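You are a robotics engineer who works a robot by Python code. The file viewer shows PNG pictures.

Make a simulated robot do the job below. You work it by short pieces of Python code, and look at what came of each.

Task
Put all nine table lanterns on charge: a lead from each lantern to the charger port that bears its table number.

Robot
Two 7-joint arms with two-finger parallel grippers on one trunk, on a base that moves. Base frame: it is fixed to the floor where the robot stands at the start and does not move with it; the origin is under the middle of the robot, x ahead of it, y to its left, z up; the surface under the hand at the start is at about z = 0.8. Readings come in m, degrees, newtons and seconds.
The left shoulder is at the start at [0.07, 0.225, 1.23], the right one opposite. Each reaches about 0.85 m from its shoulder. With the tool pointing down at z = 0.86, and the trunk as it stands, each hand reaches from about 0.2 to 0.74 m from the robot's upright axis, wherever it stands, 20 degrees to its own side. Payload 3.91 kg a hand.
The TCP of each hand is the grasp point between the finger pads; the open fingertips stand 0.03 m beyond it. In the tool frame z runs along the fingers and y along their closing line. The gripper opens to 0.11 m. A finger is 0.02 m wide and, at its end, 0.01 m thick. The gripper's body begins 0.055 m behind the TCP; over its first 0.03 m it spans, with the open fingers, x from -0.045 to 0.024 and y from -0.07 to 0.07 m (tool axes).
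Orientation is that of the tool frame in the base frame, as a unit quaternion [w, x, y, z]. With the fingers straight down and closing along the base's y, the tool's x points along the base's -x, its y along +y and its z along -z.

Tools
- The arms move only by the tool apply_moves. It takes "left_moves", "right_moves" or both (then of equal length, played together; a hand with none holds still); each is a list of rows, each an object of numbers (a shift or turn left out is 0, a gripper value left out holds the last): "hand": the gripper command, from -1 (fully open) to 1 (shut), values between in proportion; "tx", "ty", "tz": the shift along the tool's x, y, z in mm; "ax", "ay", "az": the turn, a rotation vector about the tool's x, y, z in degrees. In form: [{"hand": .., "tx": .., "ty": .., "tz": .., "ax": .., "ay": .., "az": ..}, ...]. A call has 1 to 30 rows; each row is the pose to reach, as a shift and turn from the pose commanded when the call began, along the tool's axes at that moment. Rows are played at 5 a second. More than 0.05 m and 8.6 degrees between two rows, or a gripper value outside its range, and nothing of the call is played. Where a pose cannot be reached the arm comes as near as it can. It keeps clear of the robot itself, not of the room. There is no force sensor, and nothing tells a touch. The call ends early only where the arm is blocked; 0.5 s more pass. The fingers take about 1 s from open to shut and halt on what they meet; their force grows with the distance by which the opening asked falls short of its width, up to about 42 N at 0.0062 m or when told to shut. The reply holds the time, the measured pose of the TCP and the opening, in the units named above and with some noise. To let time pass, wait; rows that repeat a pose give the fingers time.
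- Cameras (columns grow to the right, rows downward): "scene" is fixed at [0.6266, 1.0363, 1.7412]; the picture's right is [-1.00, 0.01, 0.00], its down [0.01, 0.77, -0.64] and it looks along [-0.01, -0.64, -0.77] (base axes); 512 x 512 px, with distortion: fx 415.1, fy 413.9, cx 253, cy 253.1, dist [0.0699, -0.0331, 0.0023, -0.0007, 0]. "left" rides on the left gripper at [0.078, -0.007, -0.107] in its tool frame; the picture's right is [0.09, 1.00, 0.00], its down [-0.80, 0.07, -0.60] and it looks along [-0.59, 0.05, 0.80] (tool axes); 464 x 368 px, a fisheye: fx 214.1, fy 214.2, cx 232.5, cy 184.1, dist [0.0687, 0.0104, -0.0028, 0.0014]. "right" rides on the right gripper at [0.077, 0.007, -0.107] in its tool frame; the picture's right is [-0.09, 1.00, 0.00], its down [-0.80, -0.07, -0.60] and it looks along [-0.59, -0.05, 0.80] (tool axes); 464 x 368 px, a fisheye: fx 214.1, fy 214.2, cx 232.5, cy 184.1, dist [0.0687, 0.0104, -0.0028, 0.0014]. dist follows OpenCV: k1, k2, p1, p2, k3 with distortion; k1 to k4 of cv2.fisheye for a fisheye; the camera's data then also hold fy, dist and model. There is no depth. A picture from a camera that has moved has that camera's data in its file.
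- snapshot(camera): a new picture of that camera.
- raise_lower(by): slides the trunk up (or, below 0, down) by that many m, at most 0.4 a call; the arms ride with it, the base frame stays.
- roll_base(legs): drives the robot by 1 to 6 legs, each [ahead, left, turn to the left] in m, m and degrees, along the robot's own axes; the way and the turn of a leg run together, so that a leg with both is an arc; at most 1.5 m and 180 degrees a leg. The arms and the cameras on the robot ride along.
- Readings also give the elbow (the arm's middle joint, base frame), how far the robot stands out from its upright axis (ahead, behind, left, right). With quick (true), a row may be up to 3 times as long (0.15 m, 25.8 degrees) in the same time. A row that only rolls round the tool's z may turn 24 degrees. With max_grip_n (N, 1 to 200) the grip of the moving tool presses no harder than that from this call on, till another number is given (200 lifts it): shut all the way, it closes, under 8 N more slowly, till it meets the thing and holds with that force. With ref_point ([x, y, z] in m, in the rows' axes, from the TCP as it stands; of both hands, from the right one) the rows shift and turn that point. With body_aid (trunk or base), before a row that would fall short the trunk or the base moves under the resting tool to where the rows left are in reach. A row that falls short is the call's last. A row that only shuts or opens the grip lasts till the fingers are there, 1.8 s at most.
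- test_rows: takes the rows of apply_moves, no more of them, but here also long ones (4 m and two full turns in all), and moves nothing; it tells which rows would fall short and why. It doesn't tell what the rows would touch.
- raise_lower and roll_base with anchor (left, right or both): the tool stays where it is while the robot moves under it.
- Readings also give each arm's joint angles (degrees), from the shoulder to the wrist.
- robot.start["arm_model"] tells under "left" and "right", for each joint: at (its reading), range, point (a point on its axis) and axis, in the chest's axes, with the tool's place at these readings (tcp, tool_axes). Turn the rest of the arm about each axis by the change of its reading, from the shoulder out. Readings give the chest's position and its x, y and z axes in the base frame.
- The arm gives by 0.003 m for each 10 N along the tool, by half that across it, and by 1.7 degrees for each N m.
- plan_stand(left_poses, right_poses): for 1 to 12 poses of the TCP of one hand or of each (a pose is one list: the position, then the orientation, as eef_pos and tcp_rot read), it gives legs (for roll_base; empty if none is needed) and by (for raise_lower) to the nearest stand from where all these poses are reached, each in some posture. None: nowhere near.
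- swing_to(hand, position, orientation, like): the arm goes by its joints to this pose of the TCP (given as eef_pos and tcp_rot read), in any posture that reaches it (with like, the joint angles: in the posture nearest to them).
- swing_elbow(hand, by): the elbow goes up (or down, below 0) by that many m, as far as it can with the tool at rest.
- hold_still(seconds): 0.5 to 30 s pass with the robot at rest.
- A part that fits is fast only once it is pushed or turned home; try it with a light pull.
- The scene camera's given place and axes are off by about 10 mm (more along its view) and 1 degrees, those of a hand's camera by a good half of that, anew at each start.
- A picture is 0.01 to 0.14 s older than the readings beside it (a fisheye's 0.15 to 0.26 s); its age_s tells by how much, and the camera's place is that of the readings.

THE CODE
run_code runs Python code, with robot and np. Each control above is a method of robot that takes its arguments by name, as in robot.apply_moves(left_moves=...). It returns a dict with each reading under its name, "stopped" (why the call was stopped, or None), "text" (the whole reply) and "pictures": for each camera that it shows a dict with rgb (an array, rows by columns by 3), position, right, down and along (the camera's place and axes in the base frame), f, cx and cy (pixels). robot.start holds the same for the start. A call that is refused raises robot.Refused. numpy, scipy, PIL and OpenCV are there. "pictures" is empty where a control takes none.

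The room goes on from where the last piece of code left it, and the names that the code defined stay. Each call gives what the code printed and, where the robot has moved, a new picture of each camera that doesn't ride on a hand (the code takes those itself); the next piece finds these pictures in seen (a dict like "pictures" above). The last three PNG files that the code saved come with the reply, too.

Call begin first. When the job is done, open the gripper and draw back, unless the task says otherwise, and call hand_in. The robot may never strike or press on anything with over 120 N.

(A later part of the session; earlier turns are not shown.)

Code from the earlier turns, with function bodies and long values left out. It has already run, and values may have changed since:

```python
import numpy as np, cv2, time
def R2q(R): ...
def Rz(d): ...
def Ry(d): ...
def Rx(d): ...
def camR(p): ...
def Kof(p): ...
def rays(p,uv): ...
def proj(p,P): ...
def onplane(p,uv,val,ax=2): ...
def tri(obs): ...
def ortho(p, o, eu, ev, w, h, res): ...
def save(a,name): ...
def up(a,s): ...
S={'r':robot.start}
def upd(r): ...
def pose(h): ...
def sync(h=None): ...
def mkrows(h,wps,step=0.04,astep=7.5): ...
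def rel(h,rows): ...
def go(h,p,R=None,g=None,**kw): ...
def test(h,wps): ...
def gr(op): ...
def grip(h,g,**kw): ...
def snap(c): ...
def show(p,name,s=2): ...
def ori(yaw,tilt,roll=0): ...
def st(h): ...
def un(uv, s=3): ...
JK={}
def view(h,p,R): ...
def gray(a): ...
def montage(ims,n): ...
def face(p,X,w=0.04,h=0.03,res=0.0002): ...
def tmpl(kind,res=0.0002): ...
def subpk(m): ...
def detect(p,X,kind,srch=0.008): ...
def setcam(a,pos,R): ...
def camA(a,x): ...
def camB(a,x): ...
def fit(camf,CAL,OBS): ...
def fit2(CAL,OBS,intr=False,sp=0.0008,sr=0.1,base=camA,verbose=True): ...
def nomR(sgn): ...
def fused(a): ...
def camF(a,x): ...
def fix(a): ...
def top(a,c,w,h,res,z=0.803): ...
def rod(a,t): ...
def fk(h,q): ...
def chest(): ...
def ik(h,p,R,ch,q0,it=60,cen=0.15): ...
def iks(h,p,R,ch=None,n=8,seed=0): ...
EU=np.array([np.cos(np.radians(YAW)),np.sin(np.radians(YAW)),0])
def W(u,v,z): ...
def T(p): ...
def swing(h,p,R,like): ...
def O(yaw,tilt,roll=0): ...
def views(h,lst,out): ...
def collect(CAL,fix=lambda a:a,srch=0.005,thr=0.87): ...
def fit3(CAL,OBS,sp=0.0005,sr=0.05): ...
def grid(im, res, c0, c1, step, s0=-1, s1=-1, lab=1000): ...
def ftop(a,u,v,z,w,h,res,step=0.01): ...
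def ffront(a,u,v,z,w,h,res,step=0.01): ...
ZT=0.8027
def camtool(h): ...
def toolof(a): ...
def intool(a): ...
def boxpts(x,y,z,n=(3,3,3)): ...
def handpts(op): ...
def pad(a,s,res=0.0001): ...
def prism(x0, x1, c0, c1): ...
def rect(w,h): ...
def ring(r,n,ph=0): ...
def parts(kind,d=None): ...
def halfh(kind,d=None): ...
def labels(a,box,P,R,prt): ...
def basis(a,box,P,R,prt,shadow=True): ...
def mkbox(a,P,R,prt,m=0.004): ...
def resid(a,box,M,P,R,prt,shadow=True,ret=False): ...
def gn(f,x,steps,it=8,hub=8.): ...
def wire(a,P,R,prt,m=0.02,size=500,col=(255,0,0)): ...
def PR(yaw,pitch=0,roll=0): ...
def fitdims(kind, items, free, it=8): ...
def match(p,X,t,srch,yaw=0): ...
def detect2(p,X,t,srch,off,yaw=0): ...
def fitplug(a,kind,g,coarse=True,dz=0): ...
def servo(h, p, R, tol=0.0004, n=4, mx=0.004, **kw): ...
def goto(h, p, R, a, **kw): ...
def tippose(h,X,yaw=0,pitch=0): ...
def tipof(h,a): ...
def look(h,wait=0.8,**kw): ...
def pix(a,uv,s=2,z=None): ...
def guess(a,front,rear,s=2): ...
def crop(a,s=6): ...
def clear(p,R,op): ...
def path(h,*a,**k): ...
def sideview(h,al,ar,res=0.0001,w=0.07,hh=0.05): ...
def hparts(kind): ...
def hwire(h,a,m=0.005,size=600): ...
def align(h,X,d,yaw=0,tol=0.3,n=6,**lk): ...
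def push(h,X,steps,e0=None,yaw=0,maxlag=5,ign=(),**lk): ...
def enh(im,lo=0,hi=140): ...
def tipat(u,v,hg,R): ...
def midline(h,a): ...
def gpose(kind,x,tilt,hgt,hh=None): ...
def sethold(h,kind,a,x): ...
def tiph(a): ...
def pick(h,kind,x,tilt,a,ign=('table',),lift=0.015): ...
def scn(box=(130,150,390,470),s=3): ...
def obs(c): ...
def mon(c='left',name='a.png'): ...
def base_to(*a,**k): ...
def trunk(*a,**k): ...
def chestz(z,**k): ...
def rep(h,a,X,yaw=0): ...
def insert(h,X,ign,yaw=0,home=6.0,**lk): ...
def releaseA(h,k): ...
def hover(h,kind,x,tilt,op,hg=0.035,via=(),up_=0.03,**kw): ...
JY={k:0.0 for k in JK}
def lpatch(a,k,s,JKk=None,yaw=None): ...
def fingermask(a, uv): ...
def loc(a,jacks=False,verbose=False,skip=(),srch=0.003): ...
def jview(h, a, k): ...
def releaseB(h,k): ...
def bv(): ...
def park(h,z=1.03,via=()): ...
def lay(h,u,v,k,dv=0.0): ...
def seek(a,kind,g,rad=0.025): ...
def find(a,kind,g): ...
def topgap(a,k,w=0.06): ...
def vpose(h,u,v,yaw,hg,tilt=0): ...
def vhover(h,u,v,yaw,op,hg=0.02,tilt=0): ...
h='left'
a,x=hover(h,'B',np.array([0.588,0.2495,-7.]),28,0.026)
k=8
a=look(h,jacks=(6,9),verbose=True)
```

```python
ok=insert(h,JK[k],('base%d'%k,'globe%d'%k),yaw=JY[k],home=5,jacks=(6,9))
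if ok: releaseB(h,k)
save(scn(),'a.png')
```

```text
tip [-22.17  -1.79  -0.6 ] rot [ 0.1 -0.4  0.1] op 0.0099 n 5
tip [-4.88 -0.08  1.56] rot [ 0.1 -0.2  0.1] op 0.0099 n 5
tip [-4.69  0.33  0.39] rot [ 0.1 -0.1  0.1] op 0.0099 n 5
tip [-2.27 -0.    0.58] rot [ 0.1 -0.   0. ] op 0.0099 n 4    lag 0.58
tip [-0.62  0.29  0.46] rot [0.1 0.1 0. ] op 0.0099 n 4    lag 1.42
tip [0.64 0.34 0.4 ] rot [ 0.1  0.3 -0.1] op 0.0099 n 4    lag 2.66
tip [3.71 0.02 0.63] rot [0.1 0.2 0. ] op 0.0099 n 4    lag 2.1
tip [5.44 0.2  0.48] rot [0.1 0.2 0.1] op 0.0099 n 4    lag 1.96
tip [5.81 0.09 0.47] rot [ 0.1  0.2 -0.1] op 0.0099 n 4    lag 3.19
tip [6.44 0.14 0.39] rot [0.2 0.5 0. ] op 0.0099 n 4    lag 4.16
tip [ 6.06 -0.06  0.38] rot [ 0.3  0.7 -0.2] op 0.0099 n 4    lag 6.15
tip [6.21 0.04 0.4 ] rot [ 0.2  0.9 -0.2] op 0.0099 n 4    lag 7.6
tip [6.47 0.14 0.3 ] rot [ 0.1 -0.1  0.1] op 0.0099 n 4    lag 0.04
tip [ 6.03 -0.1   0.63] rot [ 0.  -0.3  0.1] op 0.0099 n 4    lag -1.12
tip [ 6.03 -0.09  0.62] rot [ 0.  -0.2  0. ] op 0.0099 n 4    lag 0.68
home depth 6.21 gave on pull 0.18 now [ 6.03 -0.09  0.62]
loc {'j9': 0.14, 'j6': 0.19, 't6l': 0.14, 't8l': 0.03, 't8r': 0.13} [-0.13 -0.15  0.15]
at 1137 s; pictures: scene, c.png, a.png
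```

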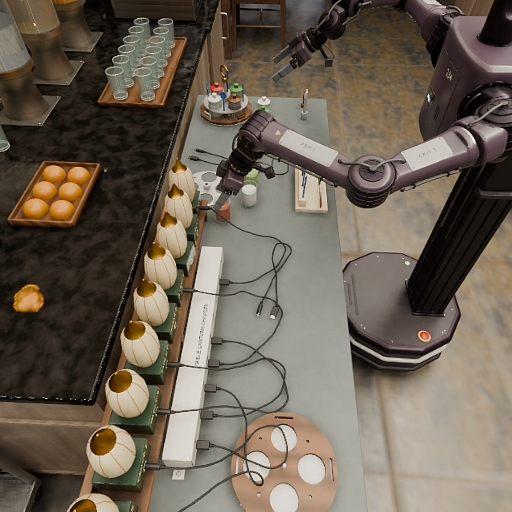

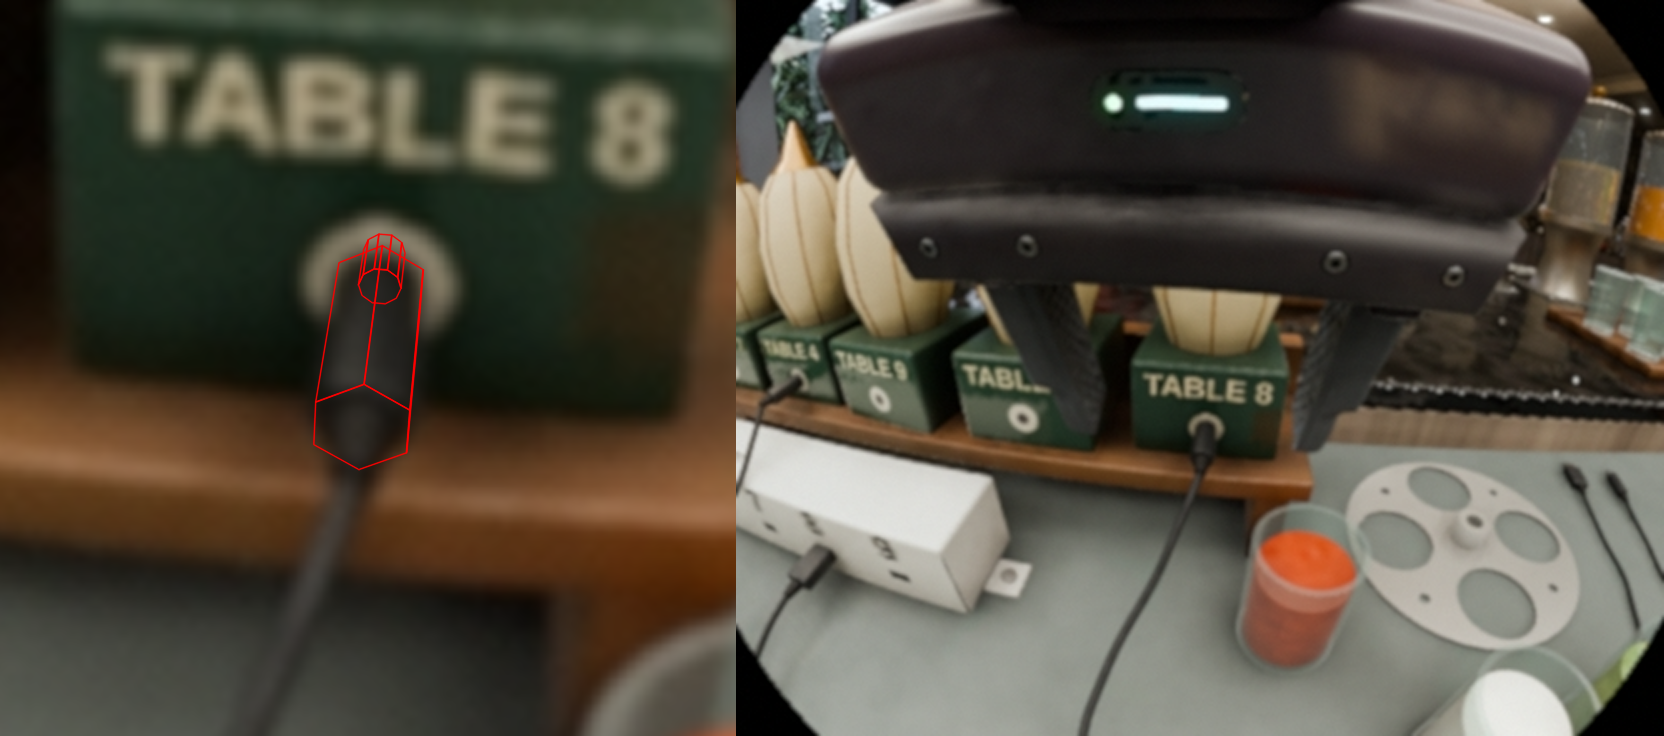

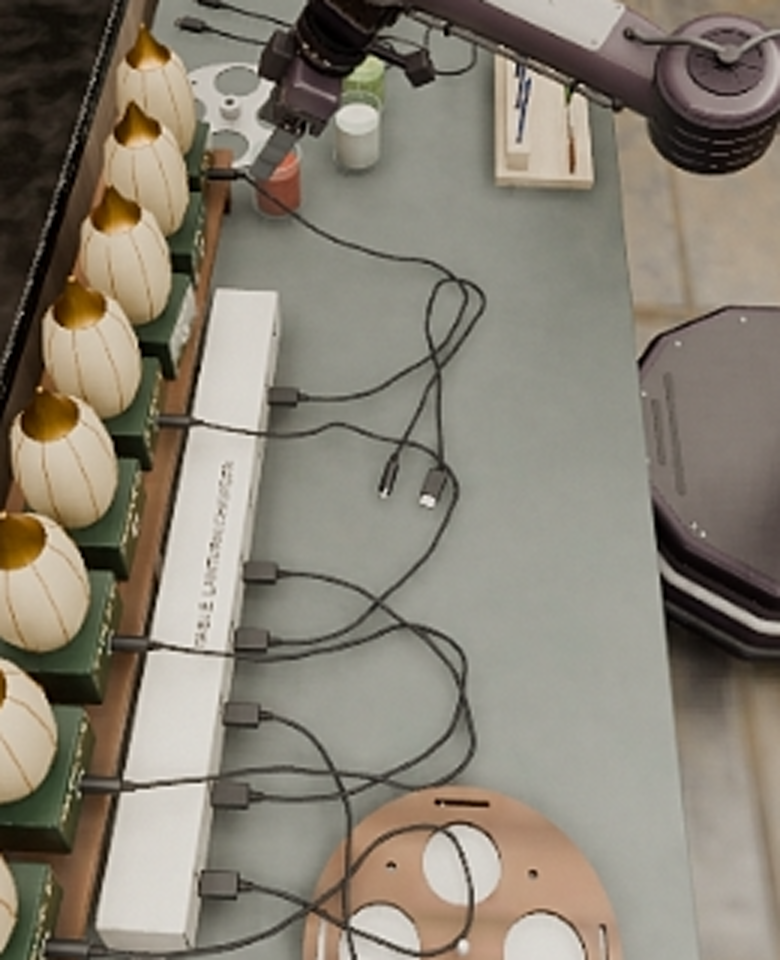

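```python
path(h,[(W(0.62,0.25,1.0),O(0,20))]); base_to(0,0.30)
path(h,[vpose(h,0.575,0.50,0,0.07,10)]); a=look(h,verbose=True); st(h)
save(np.hstack([ftop(a,0.58,0.50,ZT+0.003,0.24,0.24,0.24/736),up(a['rgb'][::-1,::-1],2)]),'b.png')
```

```text
base [0.001 0.29 ] 0.35
loc {'p6': 0.01, 'd6': 0.03, 'p9': 0.02} [0.26 0.18 0.36]
left [0.6038 0.459  0.9008] err mm [-0.3  0.9  1.1] deg [-0.13  0.02  0.24] op 0.0698 q [83.7, 39.6, -94.1, 82.8, -73.6, -10.7, 132.3] t 1143.3
at 1143 s; pictures: scene, b.png
```

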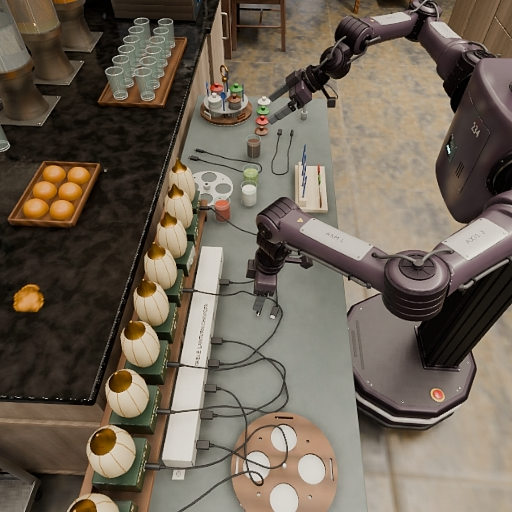

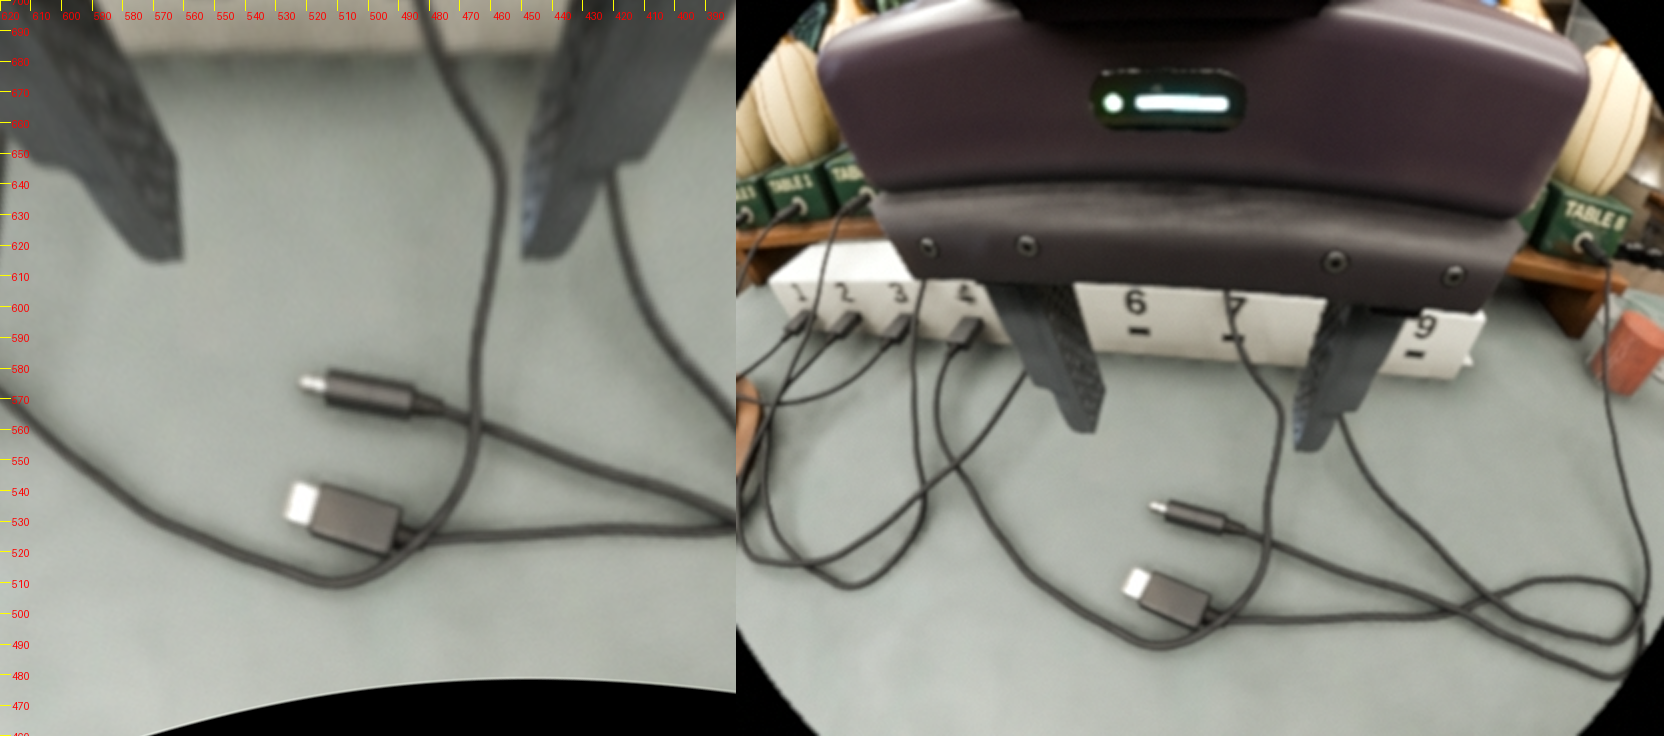

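```python
grip(h,gr(0.022)); path(h,[vpose(h,0.593,0.467,0,0.05,5),vpose(h,0.593,0.467,0,0.022,5)]); a=look(h)
i1=up(a['rgb'][::-1,::-1],2)
go(h,*vpose(h,0.593,0.467,0,0.0015,5),mg=0.0005,ign=('table',)); a=look(h); print(tiph(a))
save(np.hstack([i1,up(a['rgb'][::-1,::-1],2)]),'b.png')
```

```text
0.0007286014203278235
at 1148 s; pictures: scene, b.png
```

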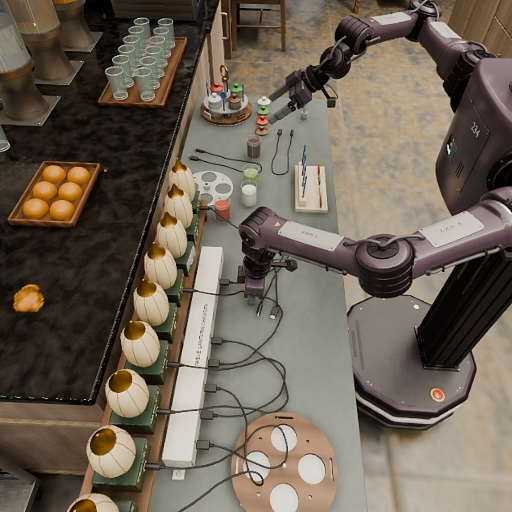

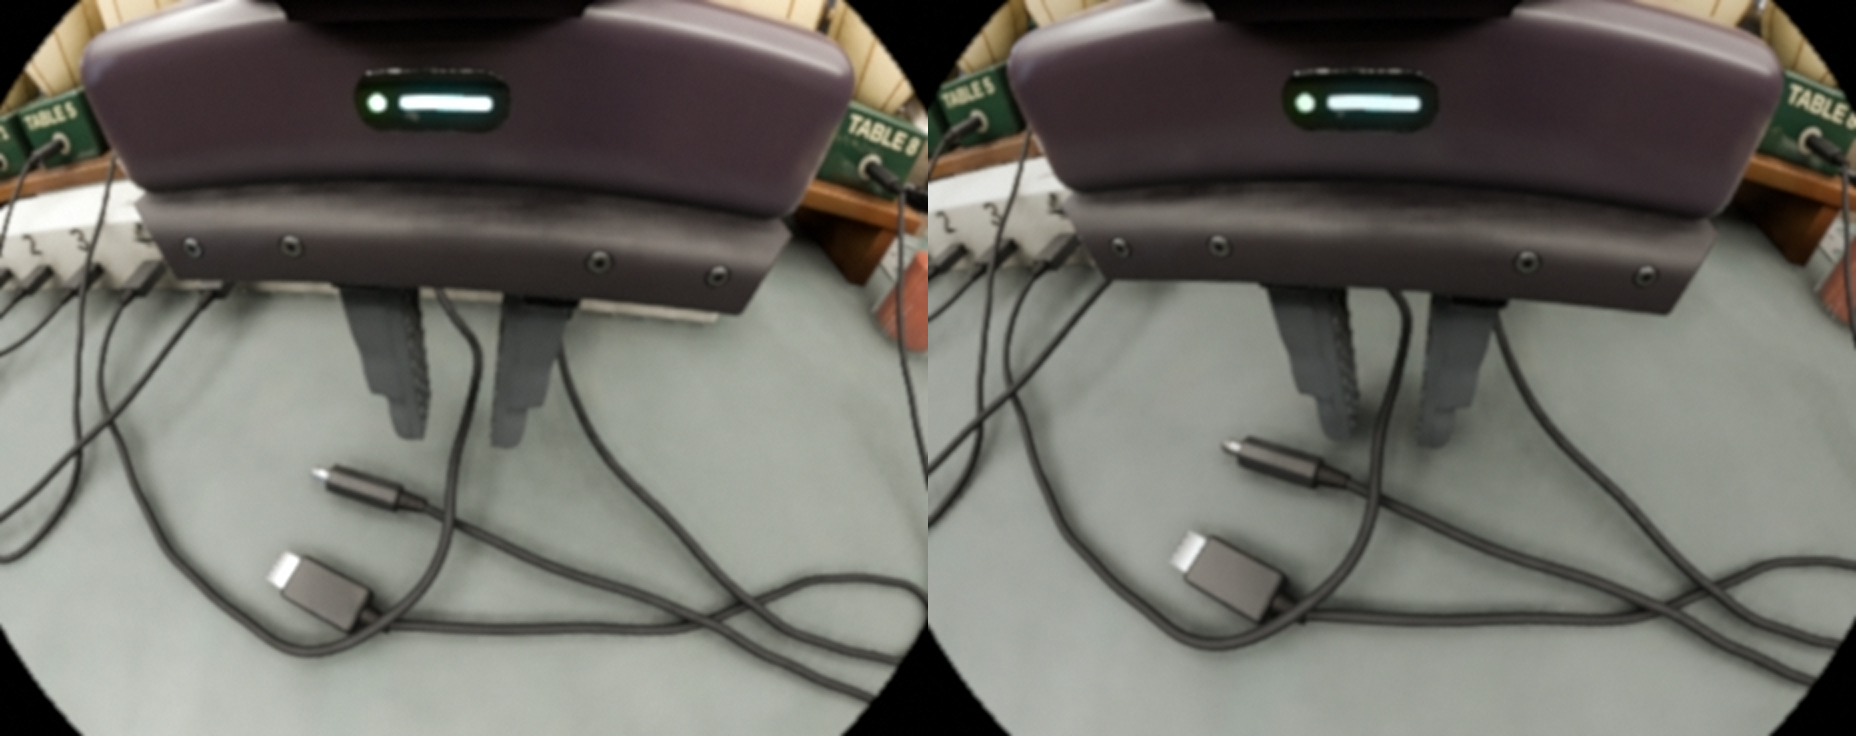

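```python
grip(h,1); print(S['r'][h+'_opening'])
path(h,[vpose(h,0.593,0.47,0,0.05,5),vpose(h,0.597,0.555,-25,0.05,5),vpose(h,0.598,0.558,-25,0.012,5)],step=0.008,mg=0.002,ign=('table',)); a=look(h)
save(up(a['rgb'][::-1,::-1],2),'b.png'); save(scn(),'a.png')
```

```text
0.0028
at 1154 s; pictures: scene, b.png, a.png
```

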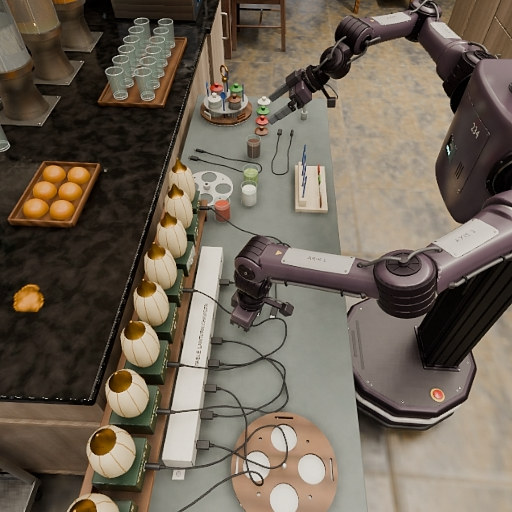

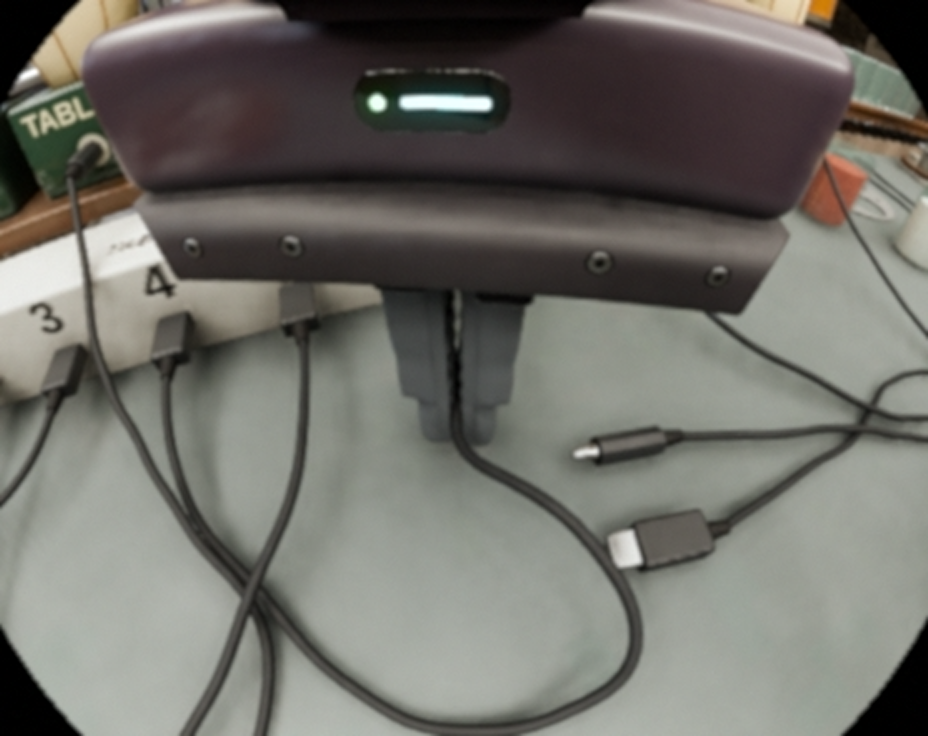

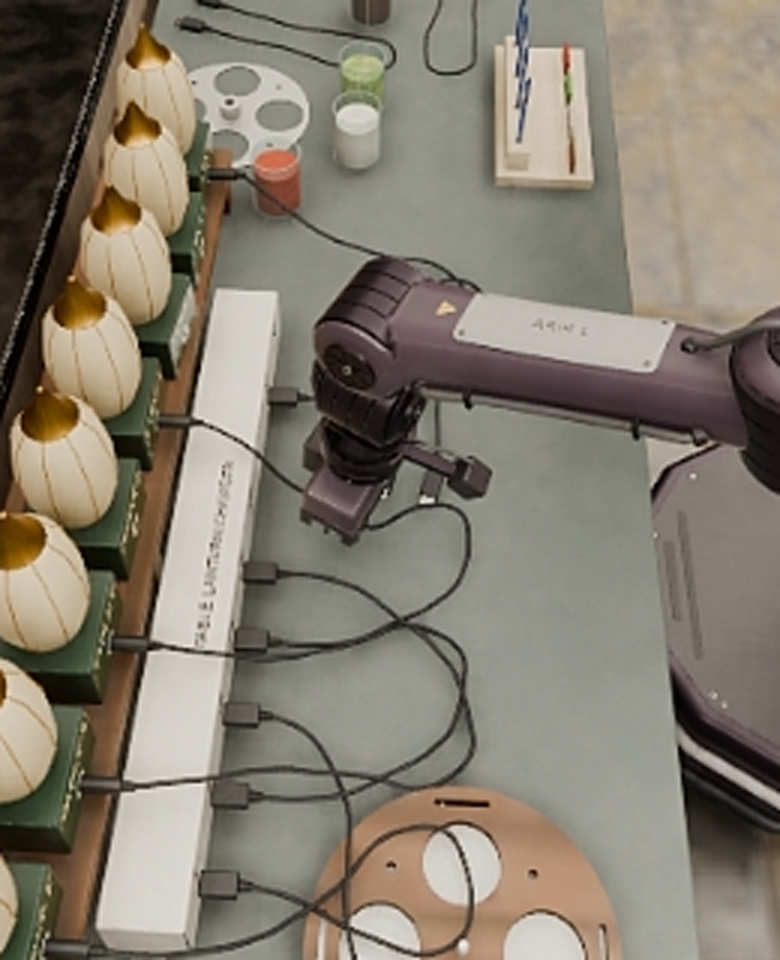

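```python
path(h,[vpose(h,0.603,0.572,-35,0.012,5),vpose(h,0.603,0.570,-35,0.003,5)],step=0.006,mg=0.001,ign=('table',)); grip(h,gr(0.014))
path(h,[vpose(h,0.603,0.570,-35,0.05,5),vpose(h,0.575,0.51,0,0.08,10)],mg=0.001,ign=('table',)); grip(h,gr(0.09)); a=look(h,verbose=True)
save(np.hstack([ftop(a,0.58,0.50,ZT+0.003,0.24,0.24,0.24/736),up(a['rgb'][::-1,::-1],2)]),'b.png'); save(scn(),'a.png')
```

```text
loc {'p6': 0.04, 'd6': 0.09, 'p7': 0.02, 'd7': 0.19} [-0.29  0.13  0.68]
at 1160 s; pictures: scene, b.png, a.png
```

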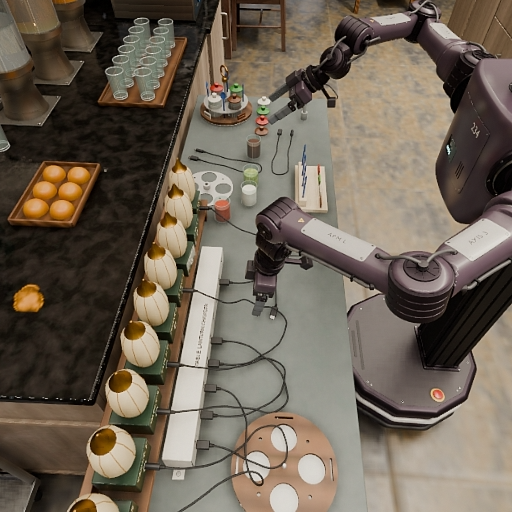

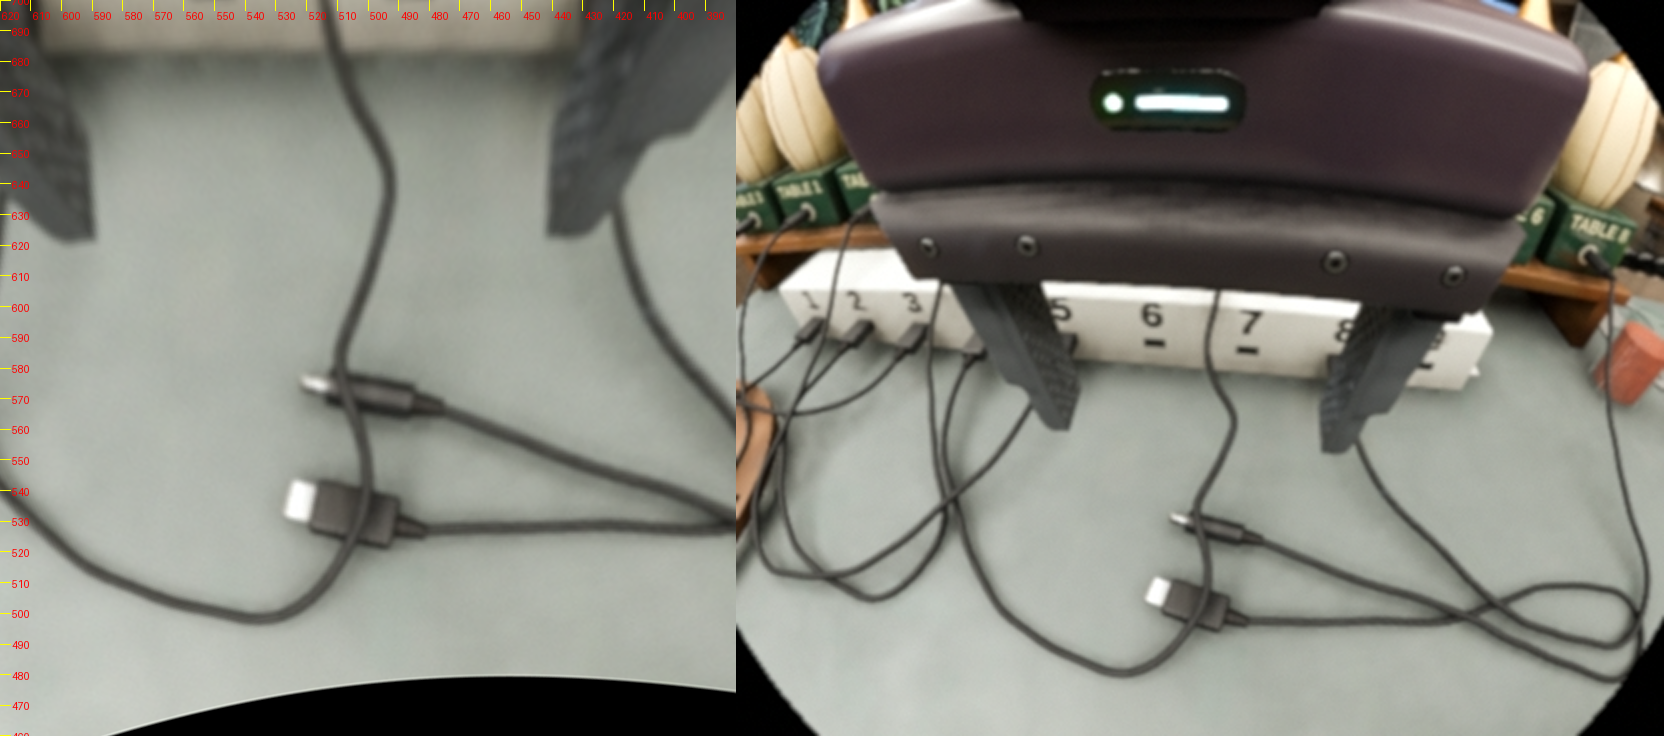

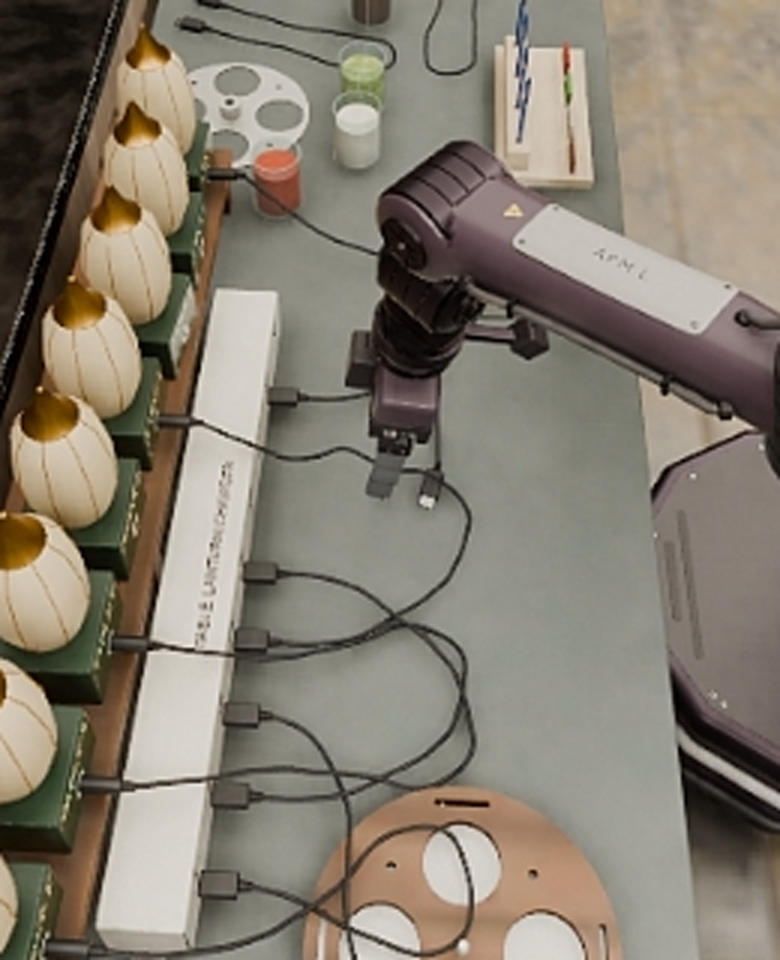

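```python
path(h,[vpose(h,0.54,0.47,-45,0.09,8)])
a=vhover(h,0.528,0.456,-90,0.016,0.02,5)
```

```text
left [0.5606 0.4205 0.8499] err mm [ 1.9  0.5 -0.1] deg [-0.03 -0.16  0.33] op 0.0165 q [87.7, 33.7, -109.9, 82.2, -64.7, 4.0, 49.5] t 1167.3
at 1167 s; pictures: scene, b.png
```

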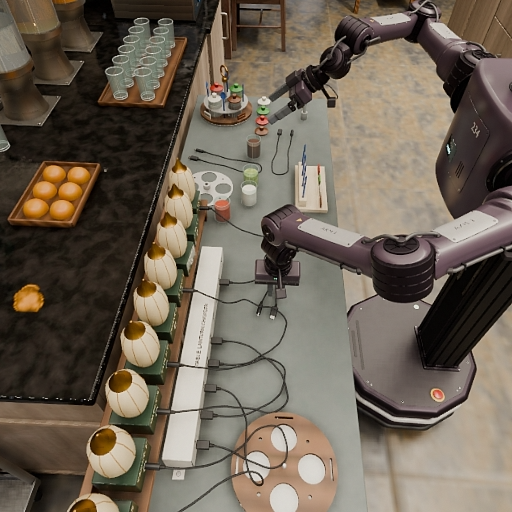

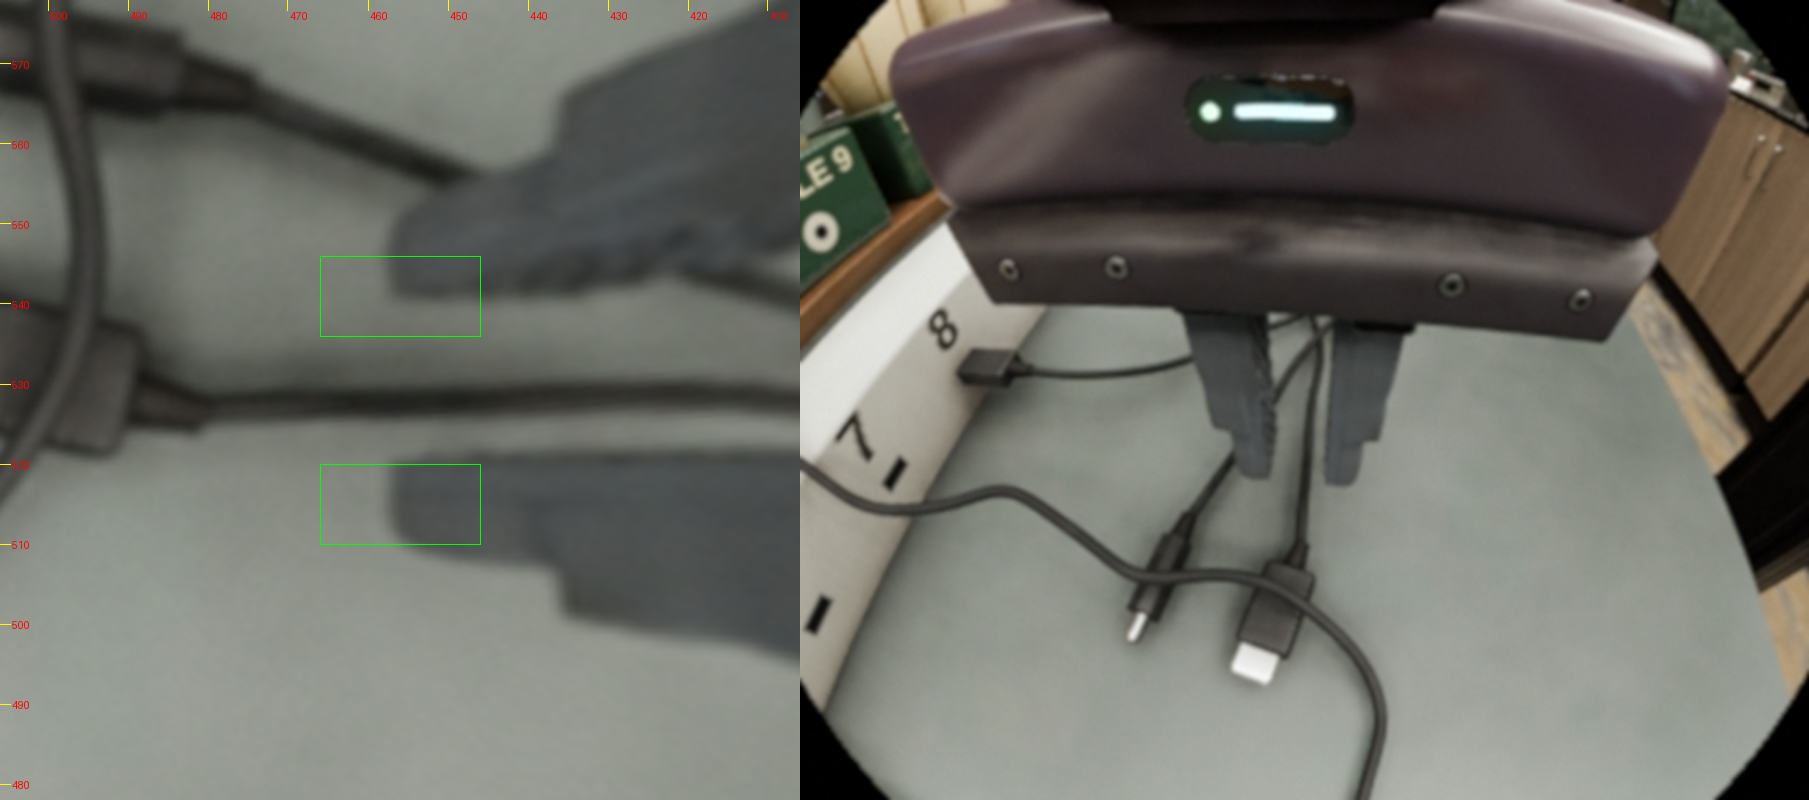

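```python
go(h,*vpose(h,0.527,0.456,-90,0.0,5),mg=0.0005,ign=('table',)); a=look(h); print(tiph(a)); grip(h,1); print(S['r'][h+'_opening'])
path(h,[vpose(h,0.527,0.456,-90,0.003,5),vpose(h,0.51,0.42,-92,0.003,5),vpose(h,0.475,0.405,-105,0.003,5),vpose(h,0.475,0.41,-105,0.001,5)],step=0.006,mg=0.0005,ign=('table',)); a=look(h); i1=up(a['rgb'][::-1,::-1],2)
grip(h,gr(0.016)); go(h,*vpose(h,0.475,0.41,-105,0.05,5),mg=0.0005,ign=('table',)); a=look(h)
save(np.hstack([i1,up(a['rgb'][::-1,::-1],2)]),'b.png'); save(ftop(a,0.50,0.43,ZT+0.004,0.2,0.2,0.2/736),'c.png')
```

```text
-0.00014213494122006232
0.0025
at 1177 s; pictures: scene, b.png, c.png
```

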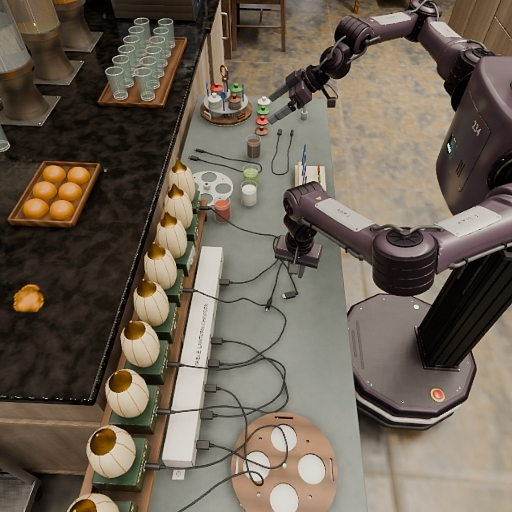

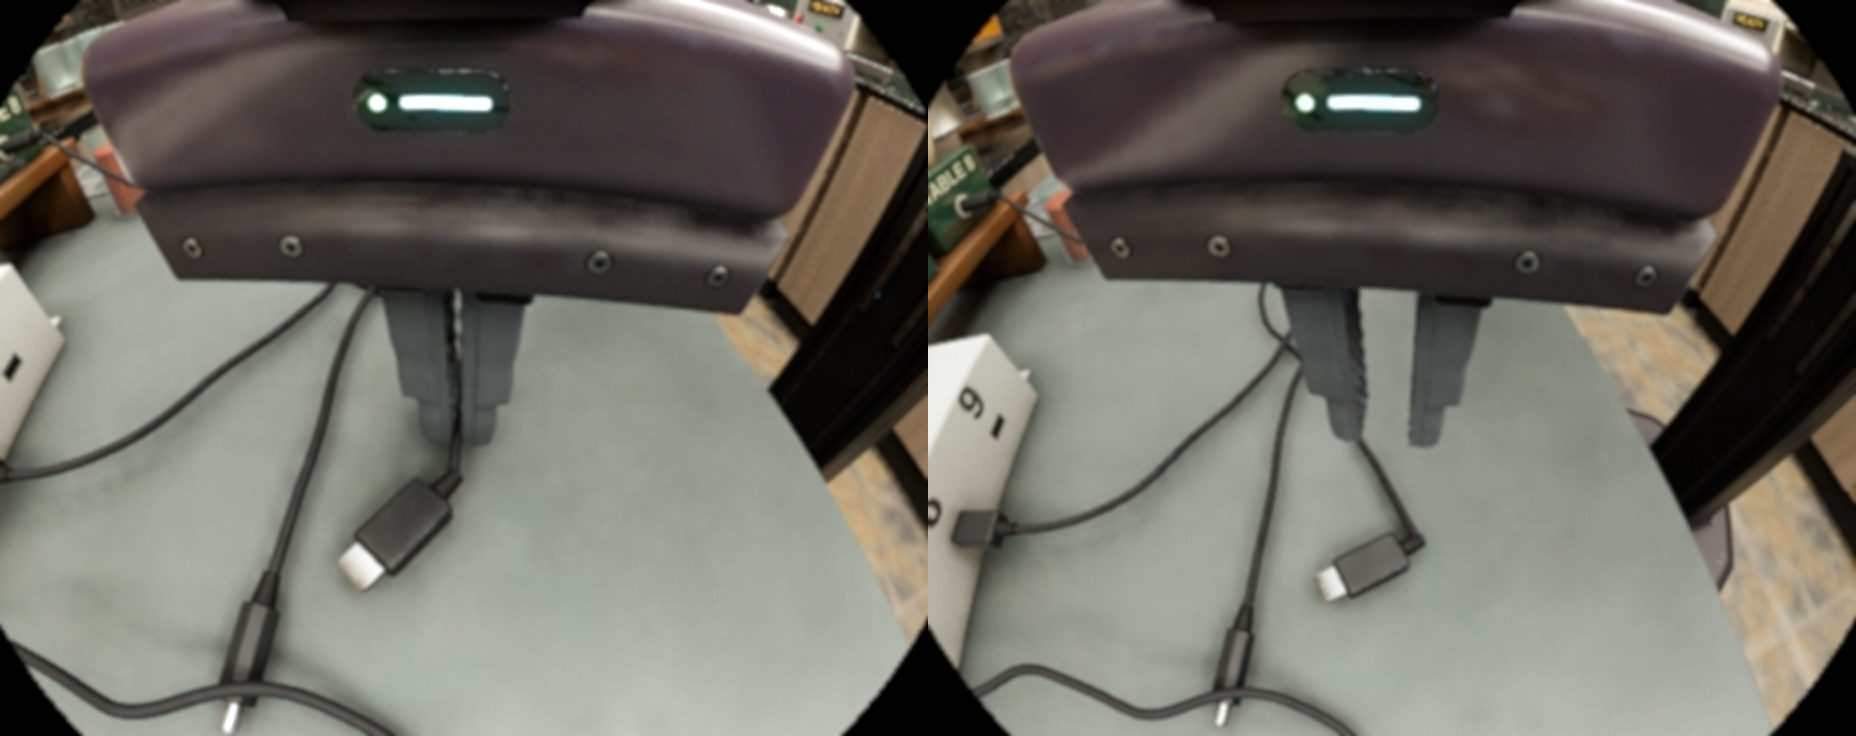

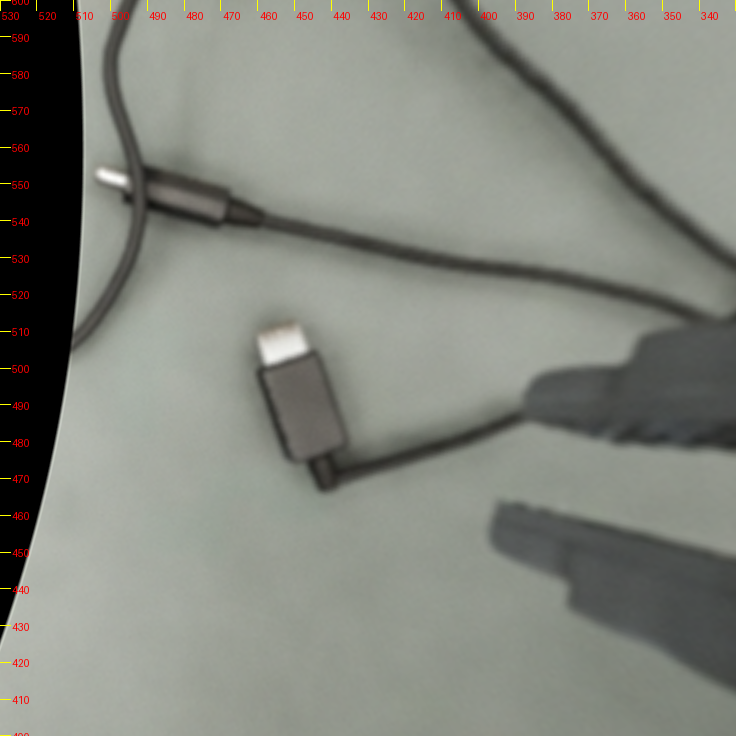

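```python
path(h,[vpose(h,0.48,0.42,-50,0.09,10)]); path(h,[vpose(h,0.48,0.44,10,0.09,20)])
a,x=hover(h,'A',np.array([0.502,0.453,18.]),22,0.027)
```

```text
left [0.5108 0.411  0.8676] err mm [2.2 1.  0.7] deg [-0.19  0.13  0.18] op 0.0263 q [71.6, 39.5, -90.8, 105.4, -77.8, -38.7, 171.2] t 1183.3
seek [ 0.4994  0.4519 12.    ] 0.65 fit [ 0.4998  0.4517 19.4054] 8.3
at 1184 s; pictures: scene, b.png
```

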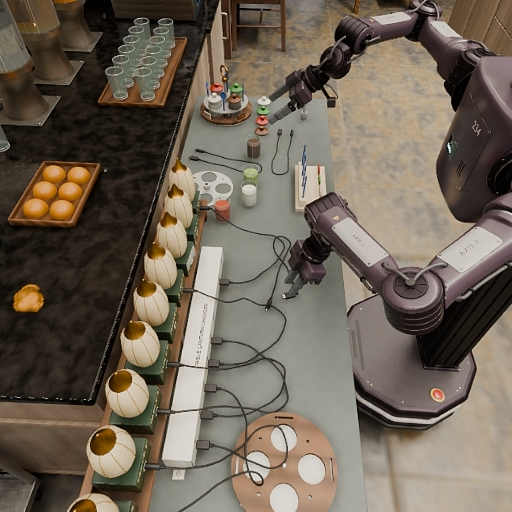

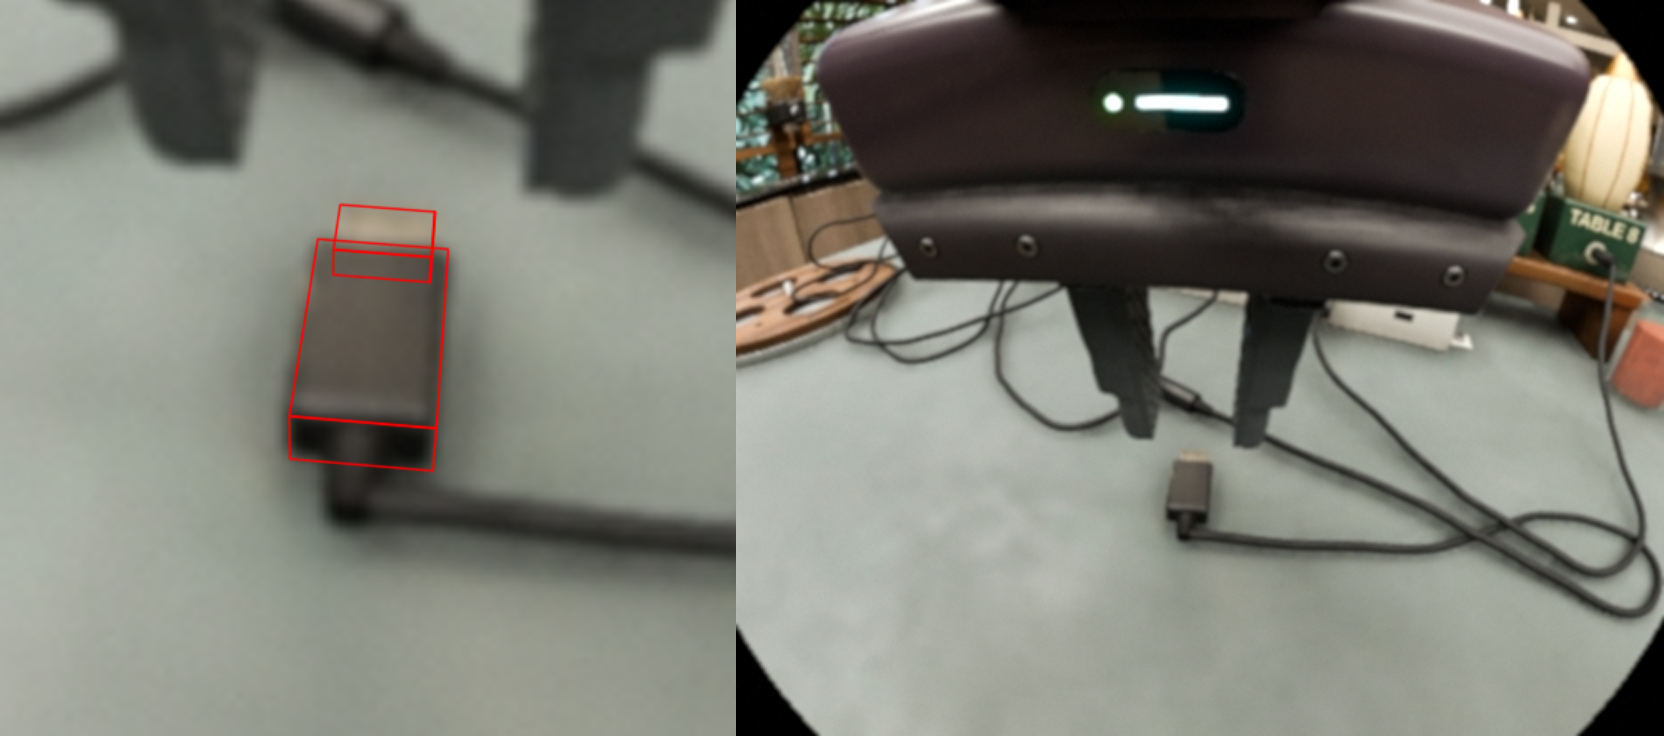

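```python
pick(h,'A',x,22,a)
path(h,[tippose(h,W(0.48,0.50,0.84),10,8),tippose(h,W(0.47,0.58,0.87),0,15),tippose(h,W(0.48,0.64,0.92),-5,20)],step=0.008); st(h)
a=look(h); save(scn(),'b.png')
```

```text
x [ 0.4998  0.4517 19.4054] x1 [ 0.5014  0.4535 19.4418] 9.730479031768327
tip height 0.89 n 0
tip height 0.48
x0 [ 0.5008  0.4527 18.5771] 9.533397989245973
op 0.0156
held [-14.4025   0.35    33.6137] tilt 21.818338137675994
op 0.016
left [0.4851 0.6104 0.9326] err mm [ 1.3 -0.2 -0.1] deg [-0.01  0.07  0.08] op 0.016 q [68.9, 98.7, -97.4, 128.7, -22.0, -25.2, 96.0] t 1198.8
at 1200 s; pictures: scene, a.png, b.png
```

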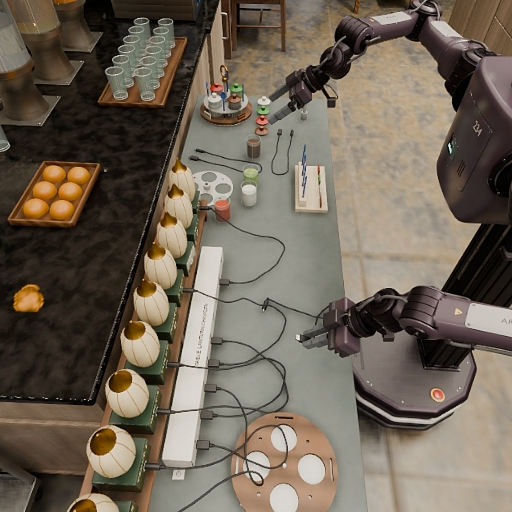

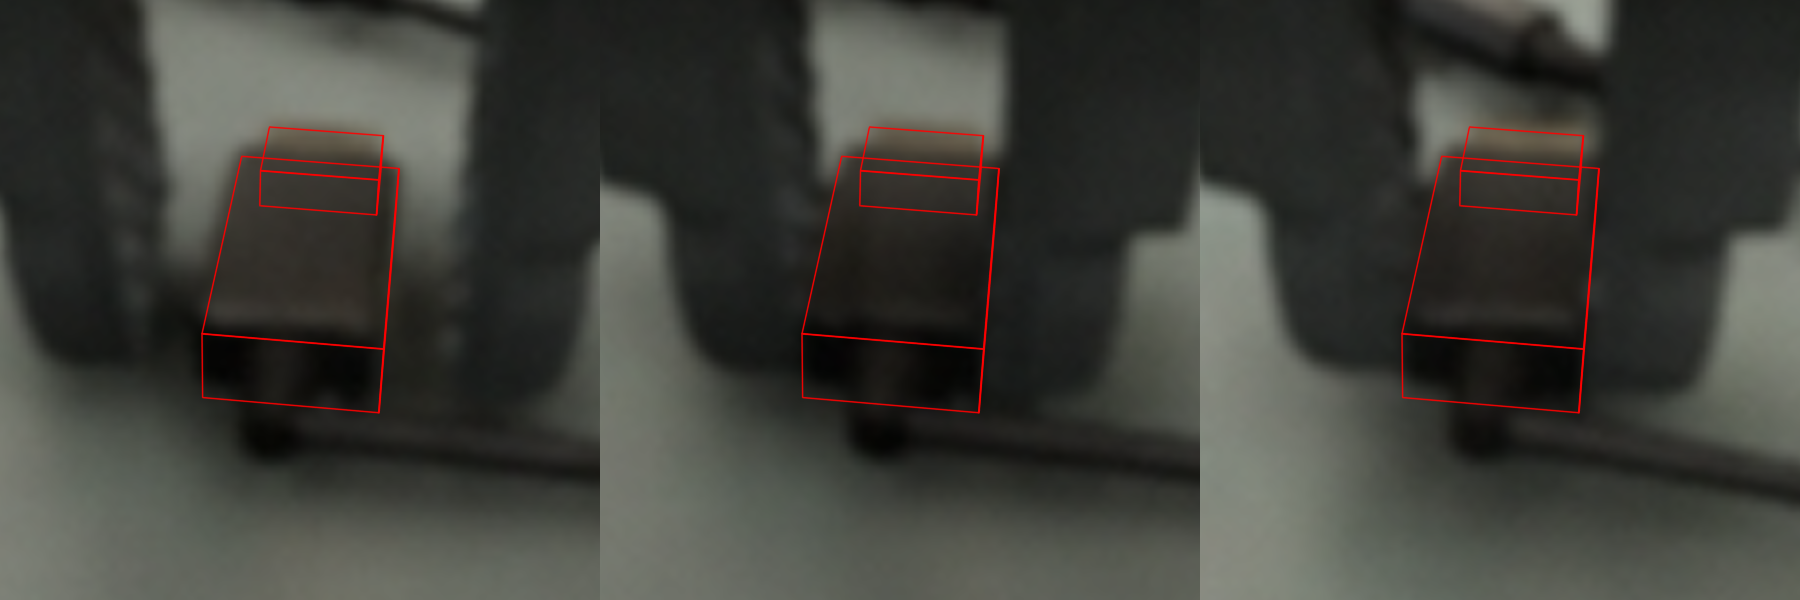

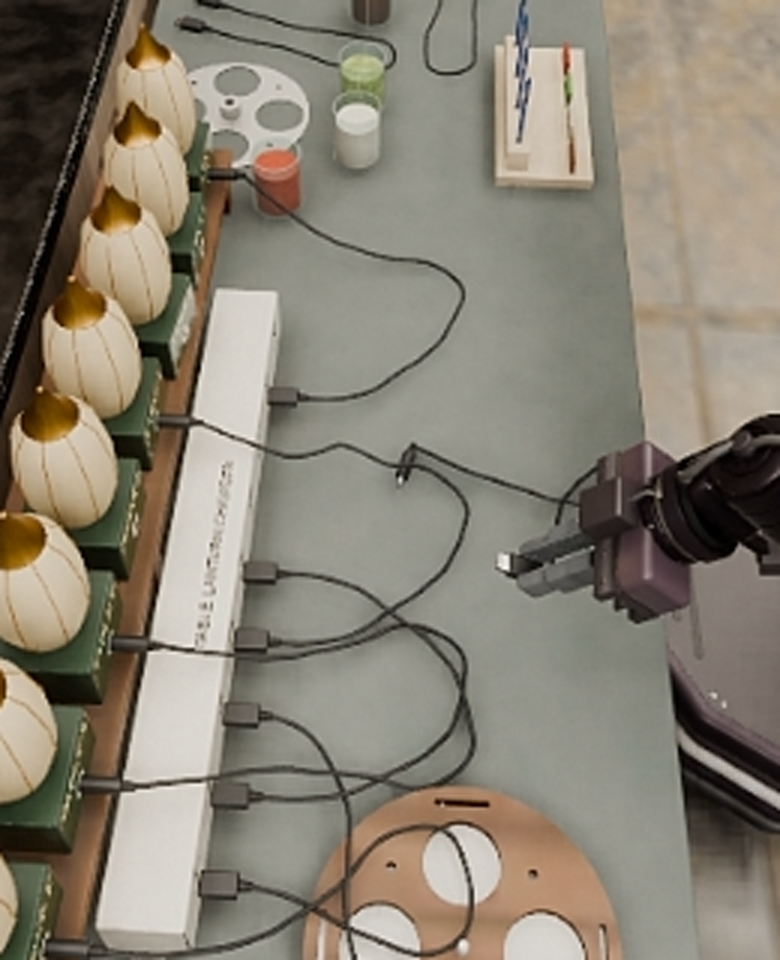

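```python
path(h,[tippose(h,W(0.54,0.56,1.03),-12,30),tippose(h,W(0.58,0.47,1.17),-20,45)],step=0.01); s1=scn()
trunk(0.2); path(h,[tippose(h,W(0.58,0.42,1.43),-25,50)],step=0.01); upd(robot.hold_still(seconds=1.5)); st(h)
save(np.hstack([s1,scn()]),'b.png')
```

```text
chest z 1.4388 [-0.935, 0.005]
left [0.5736 0.3996 1.4194] err mm [ 1.9  1.7 -1.3] deg [ 0.15  0.03 -0.18] op 0.016 q [94.1, 73.4, -76.6, 131.5, -39.4, -25.0, 113.4] t 1215.6
at 1216 s; pictures: scene, b.png
```

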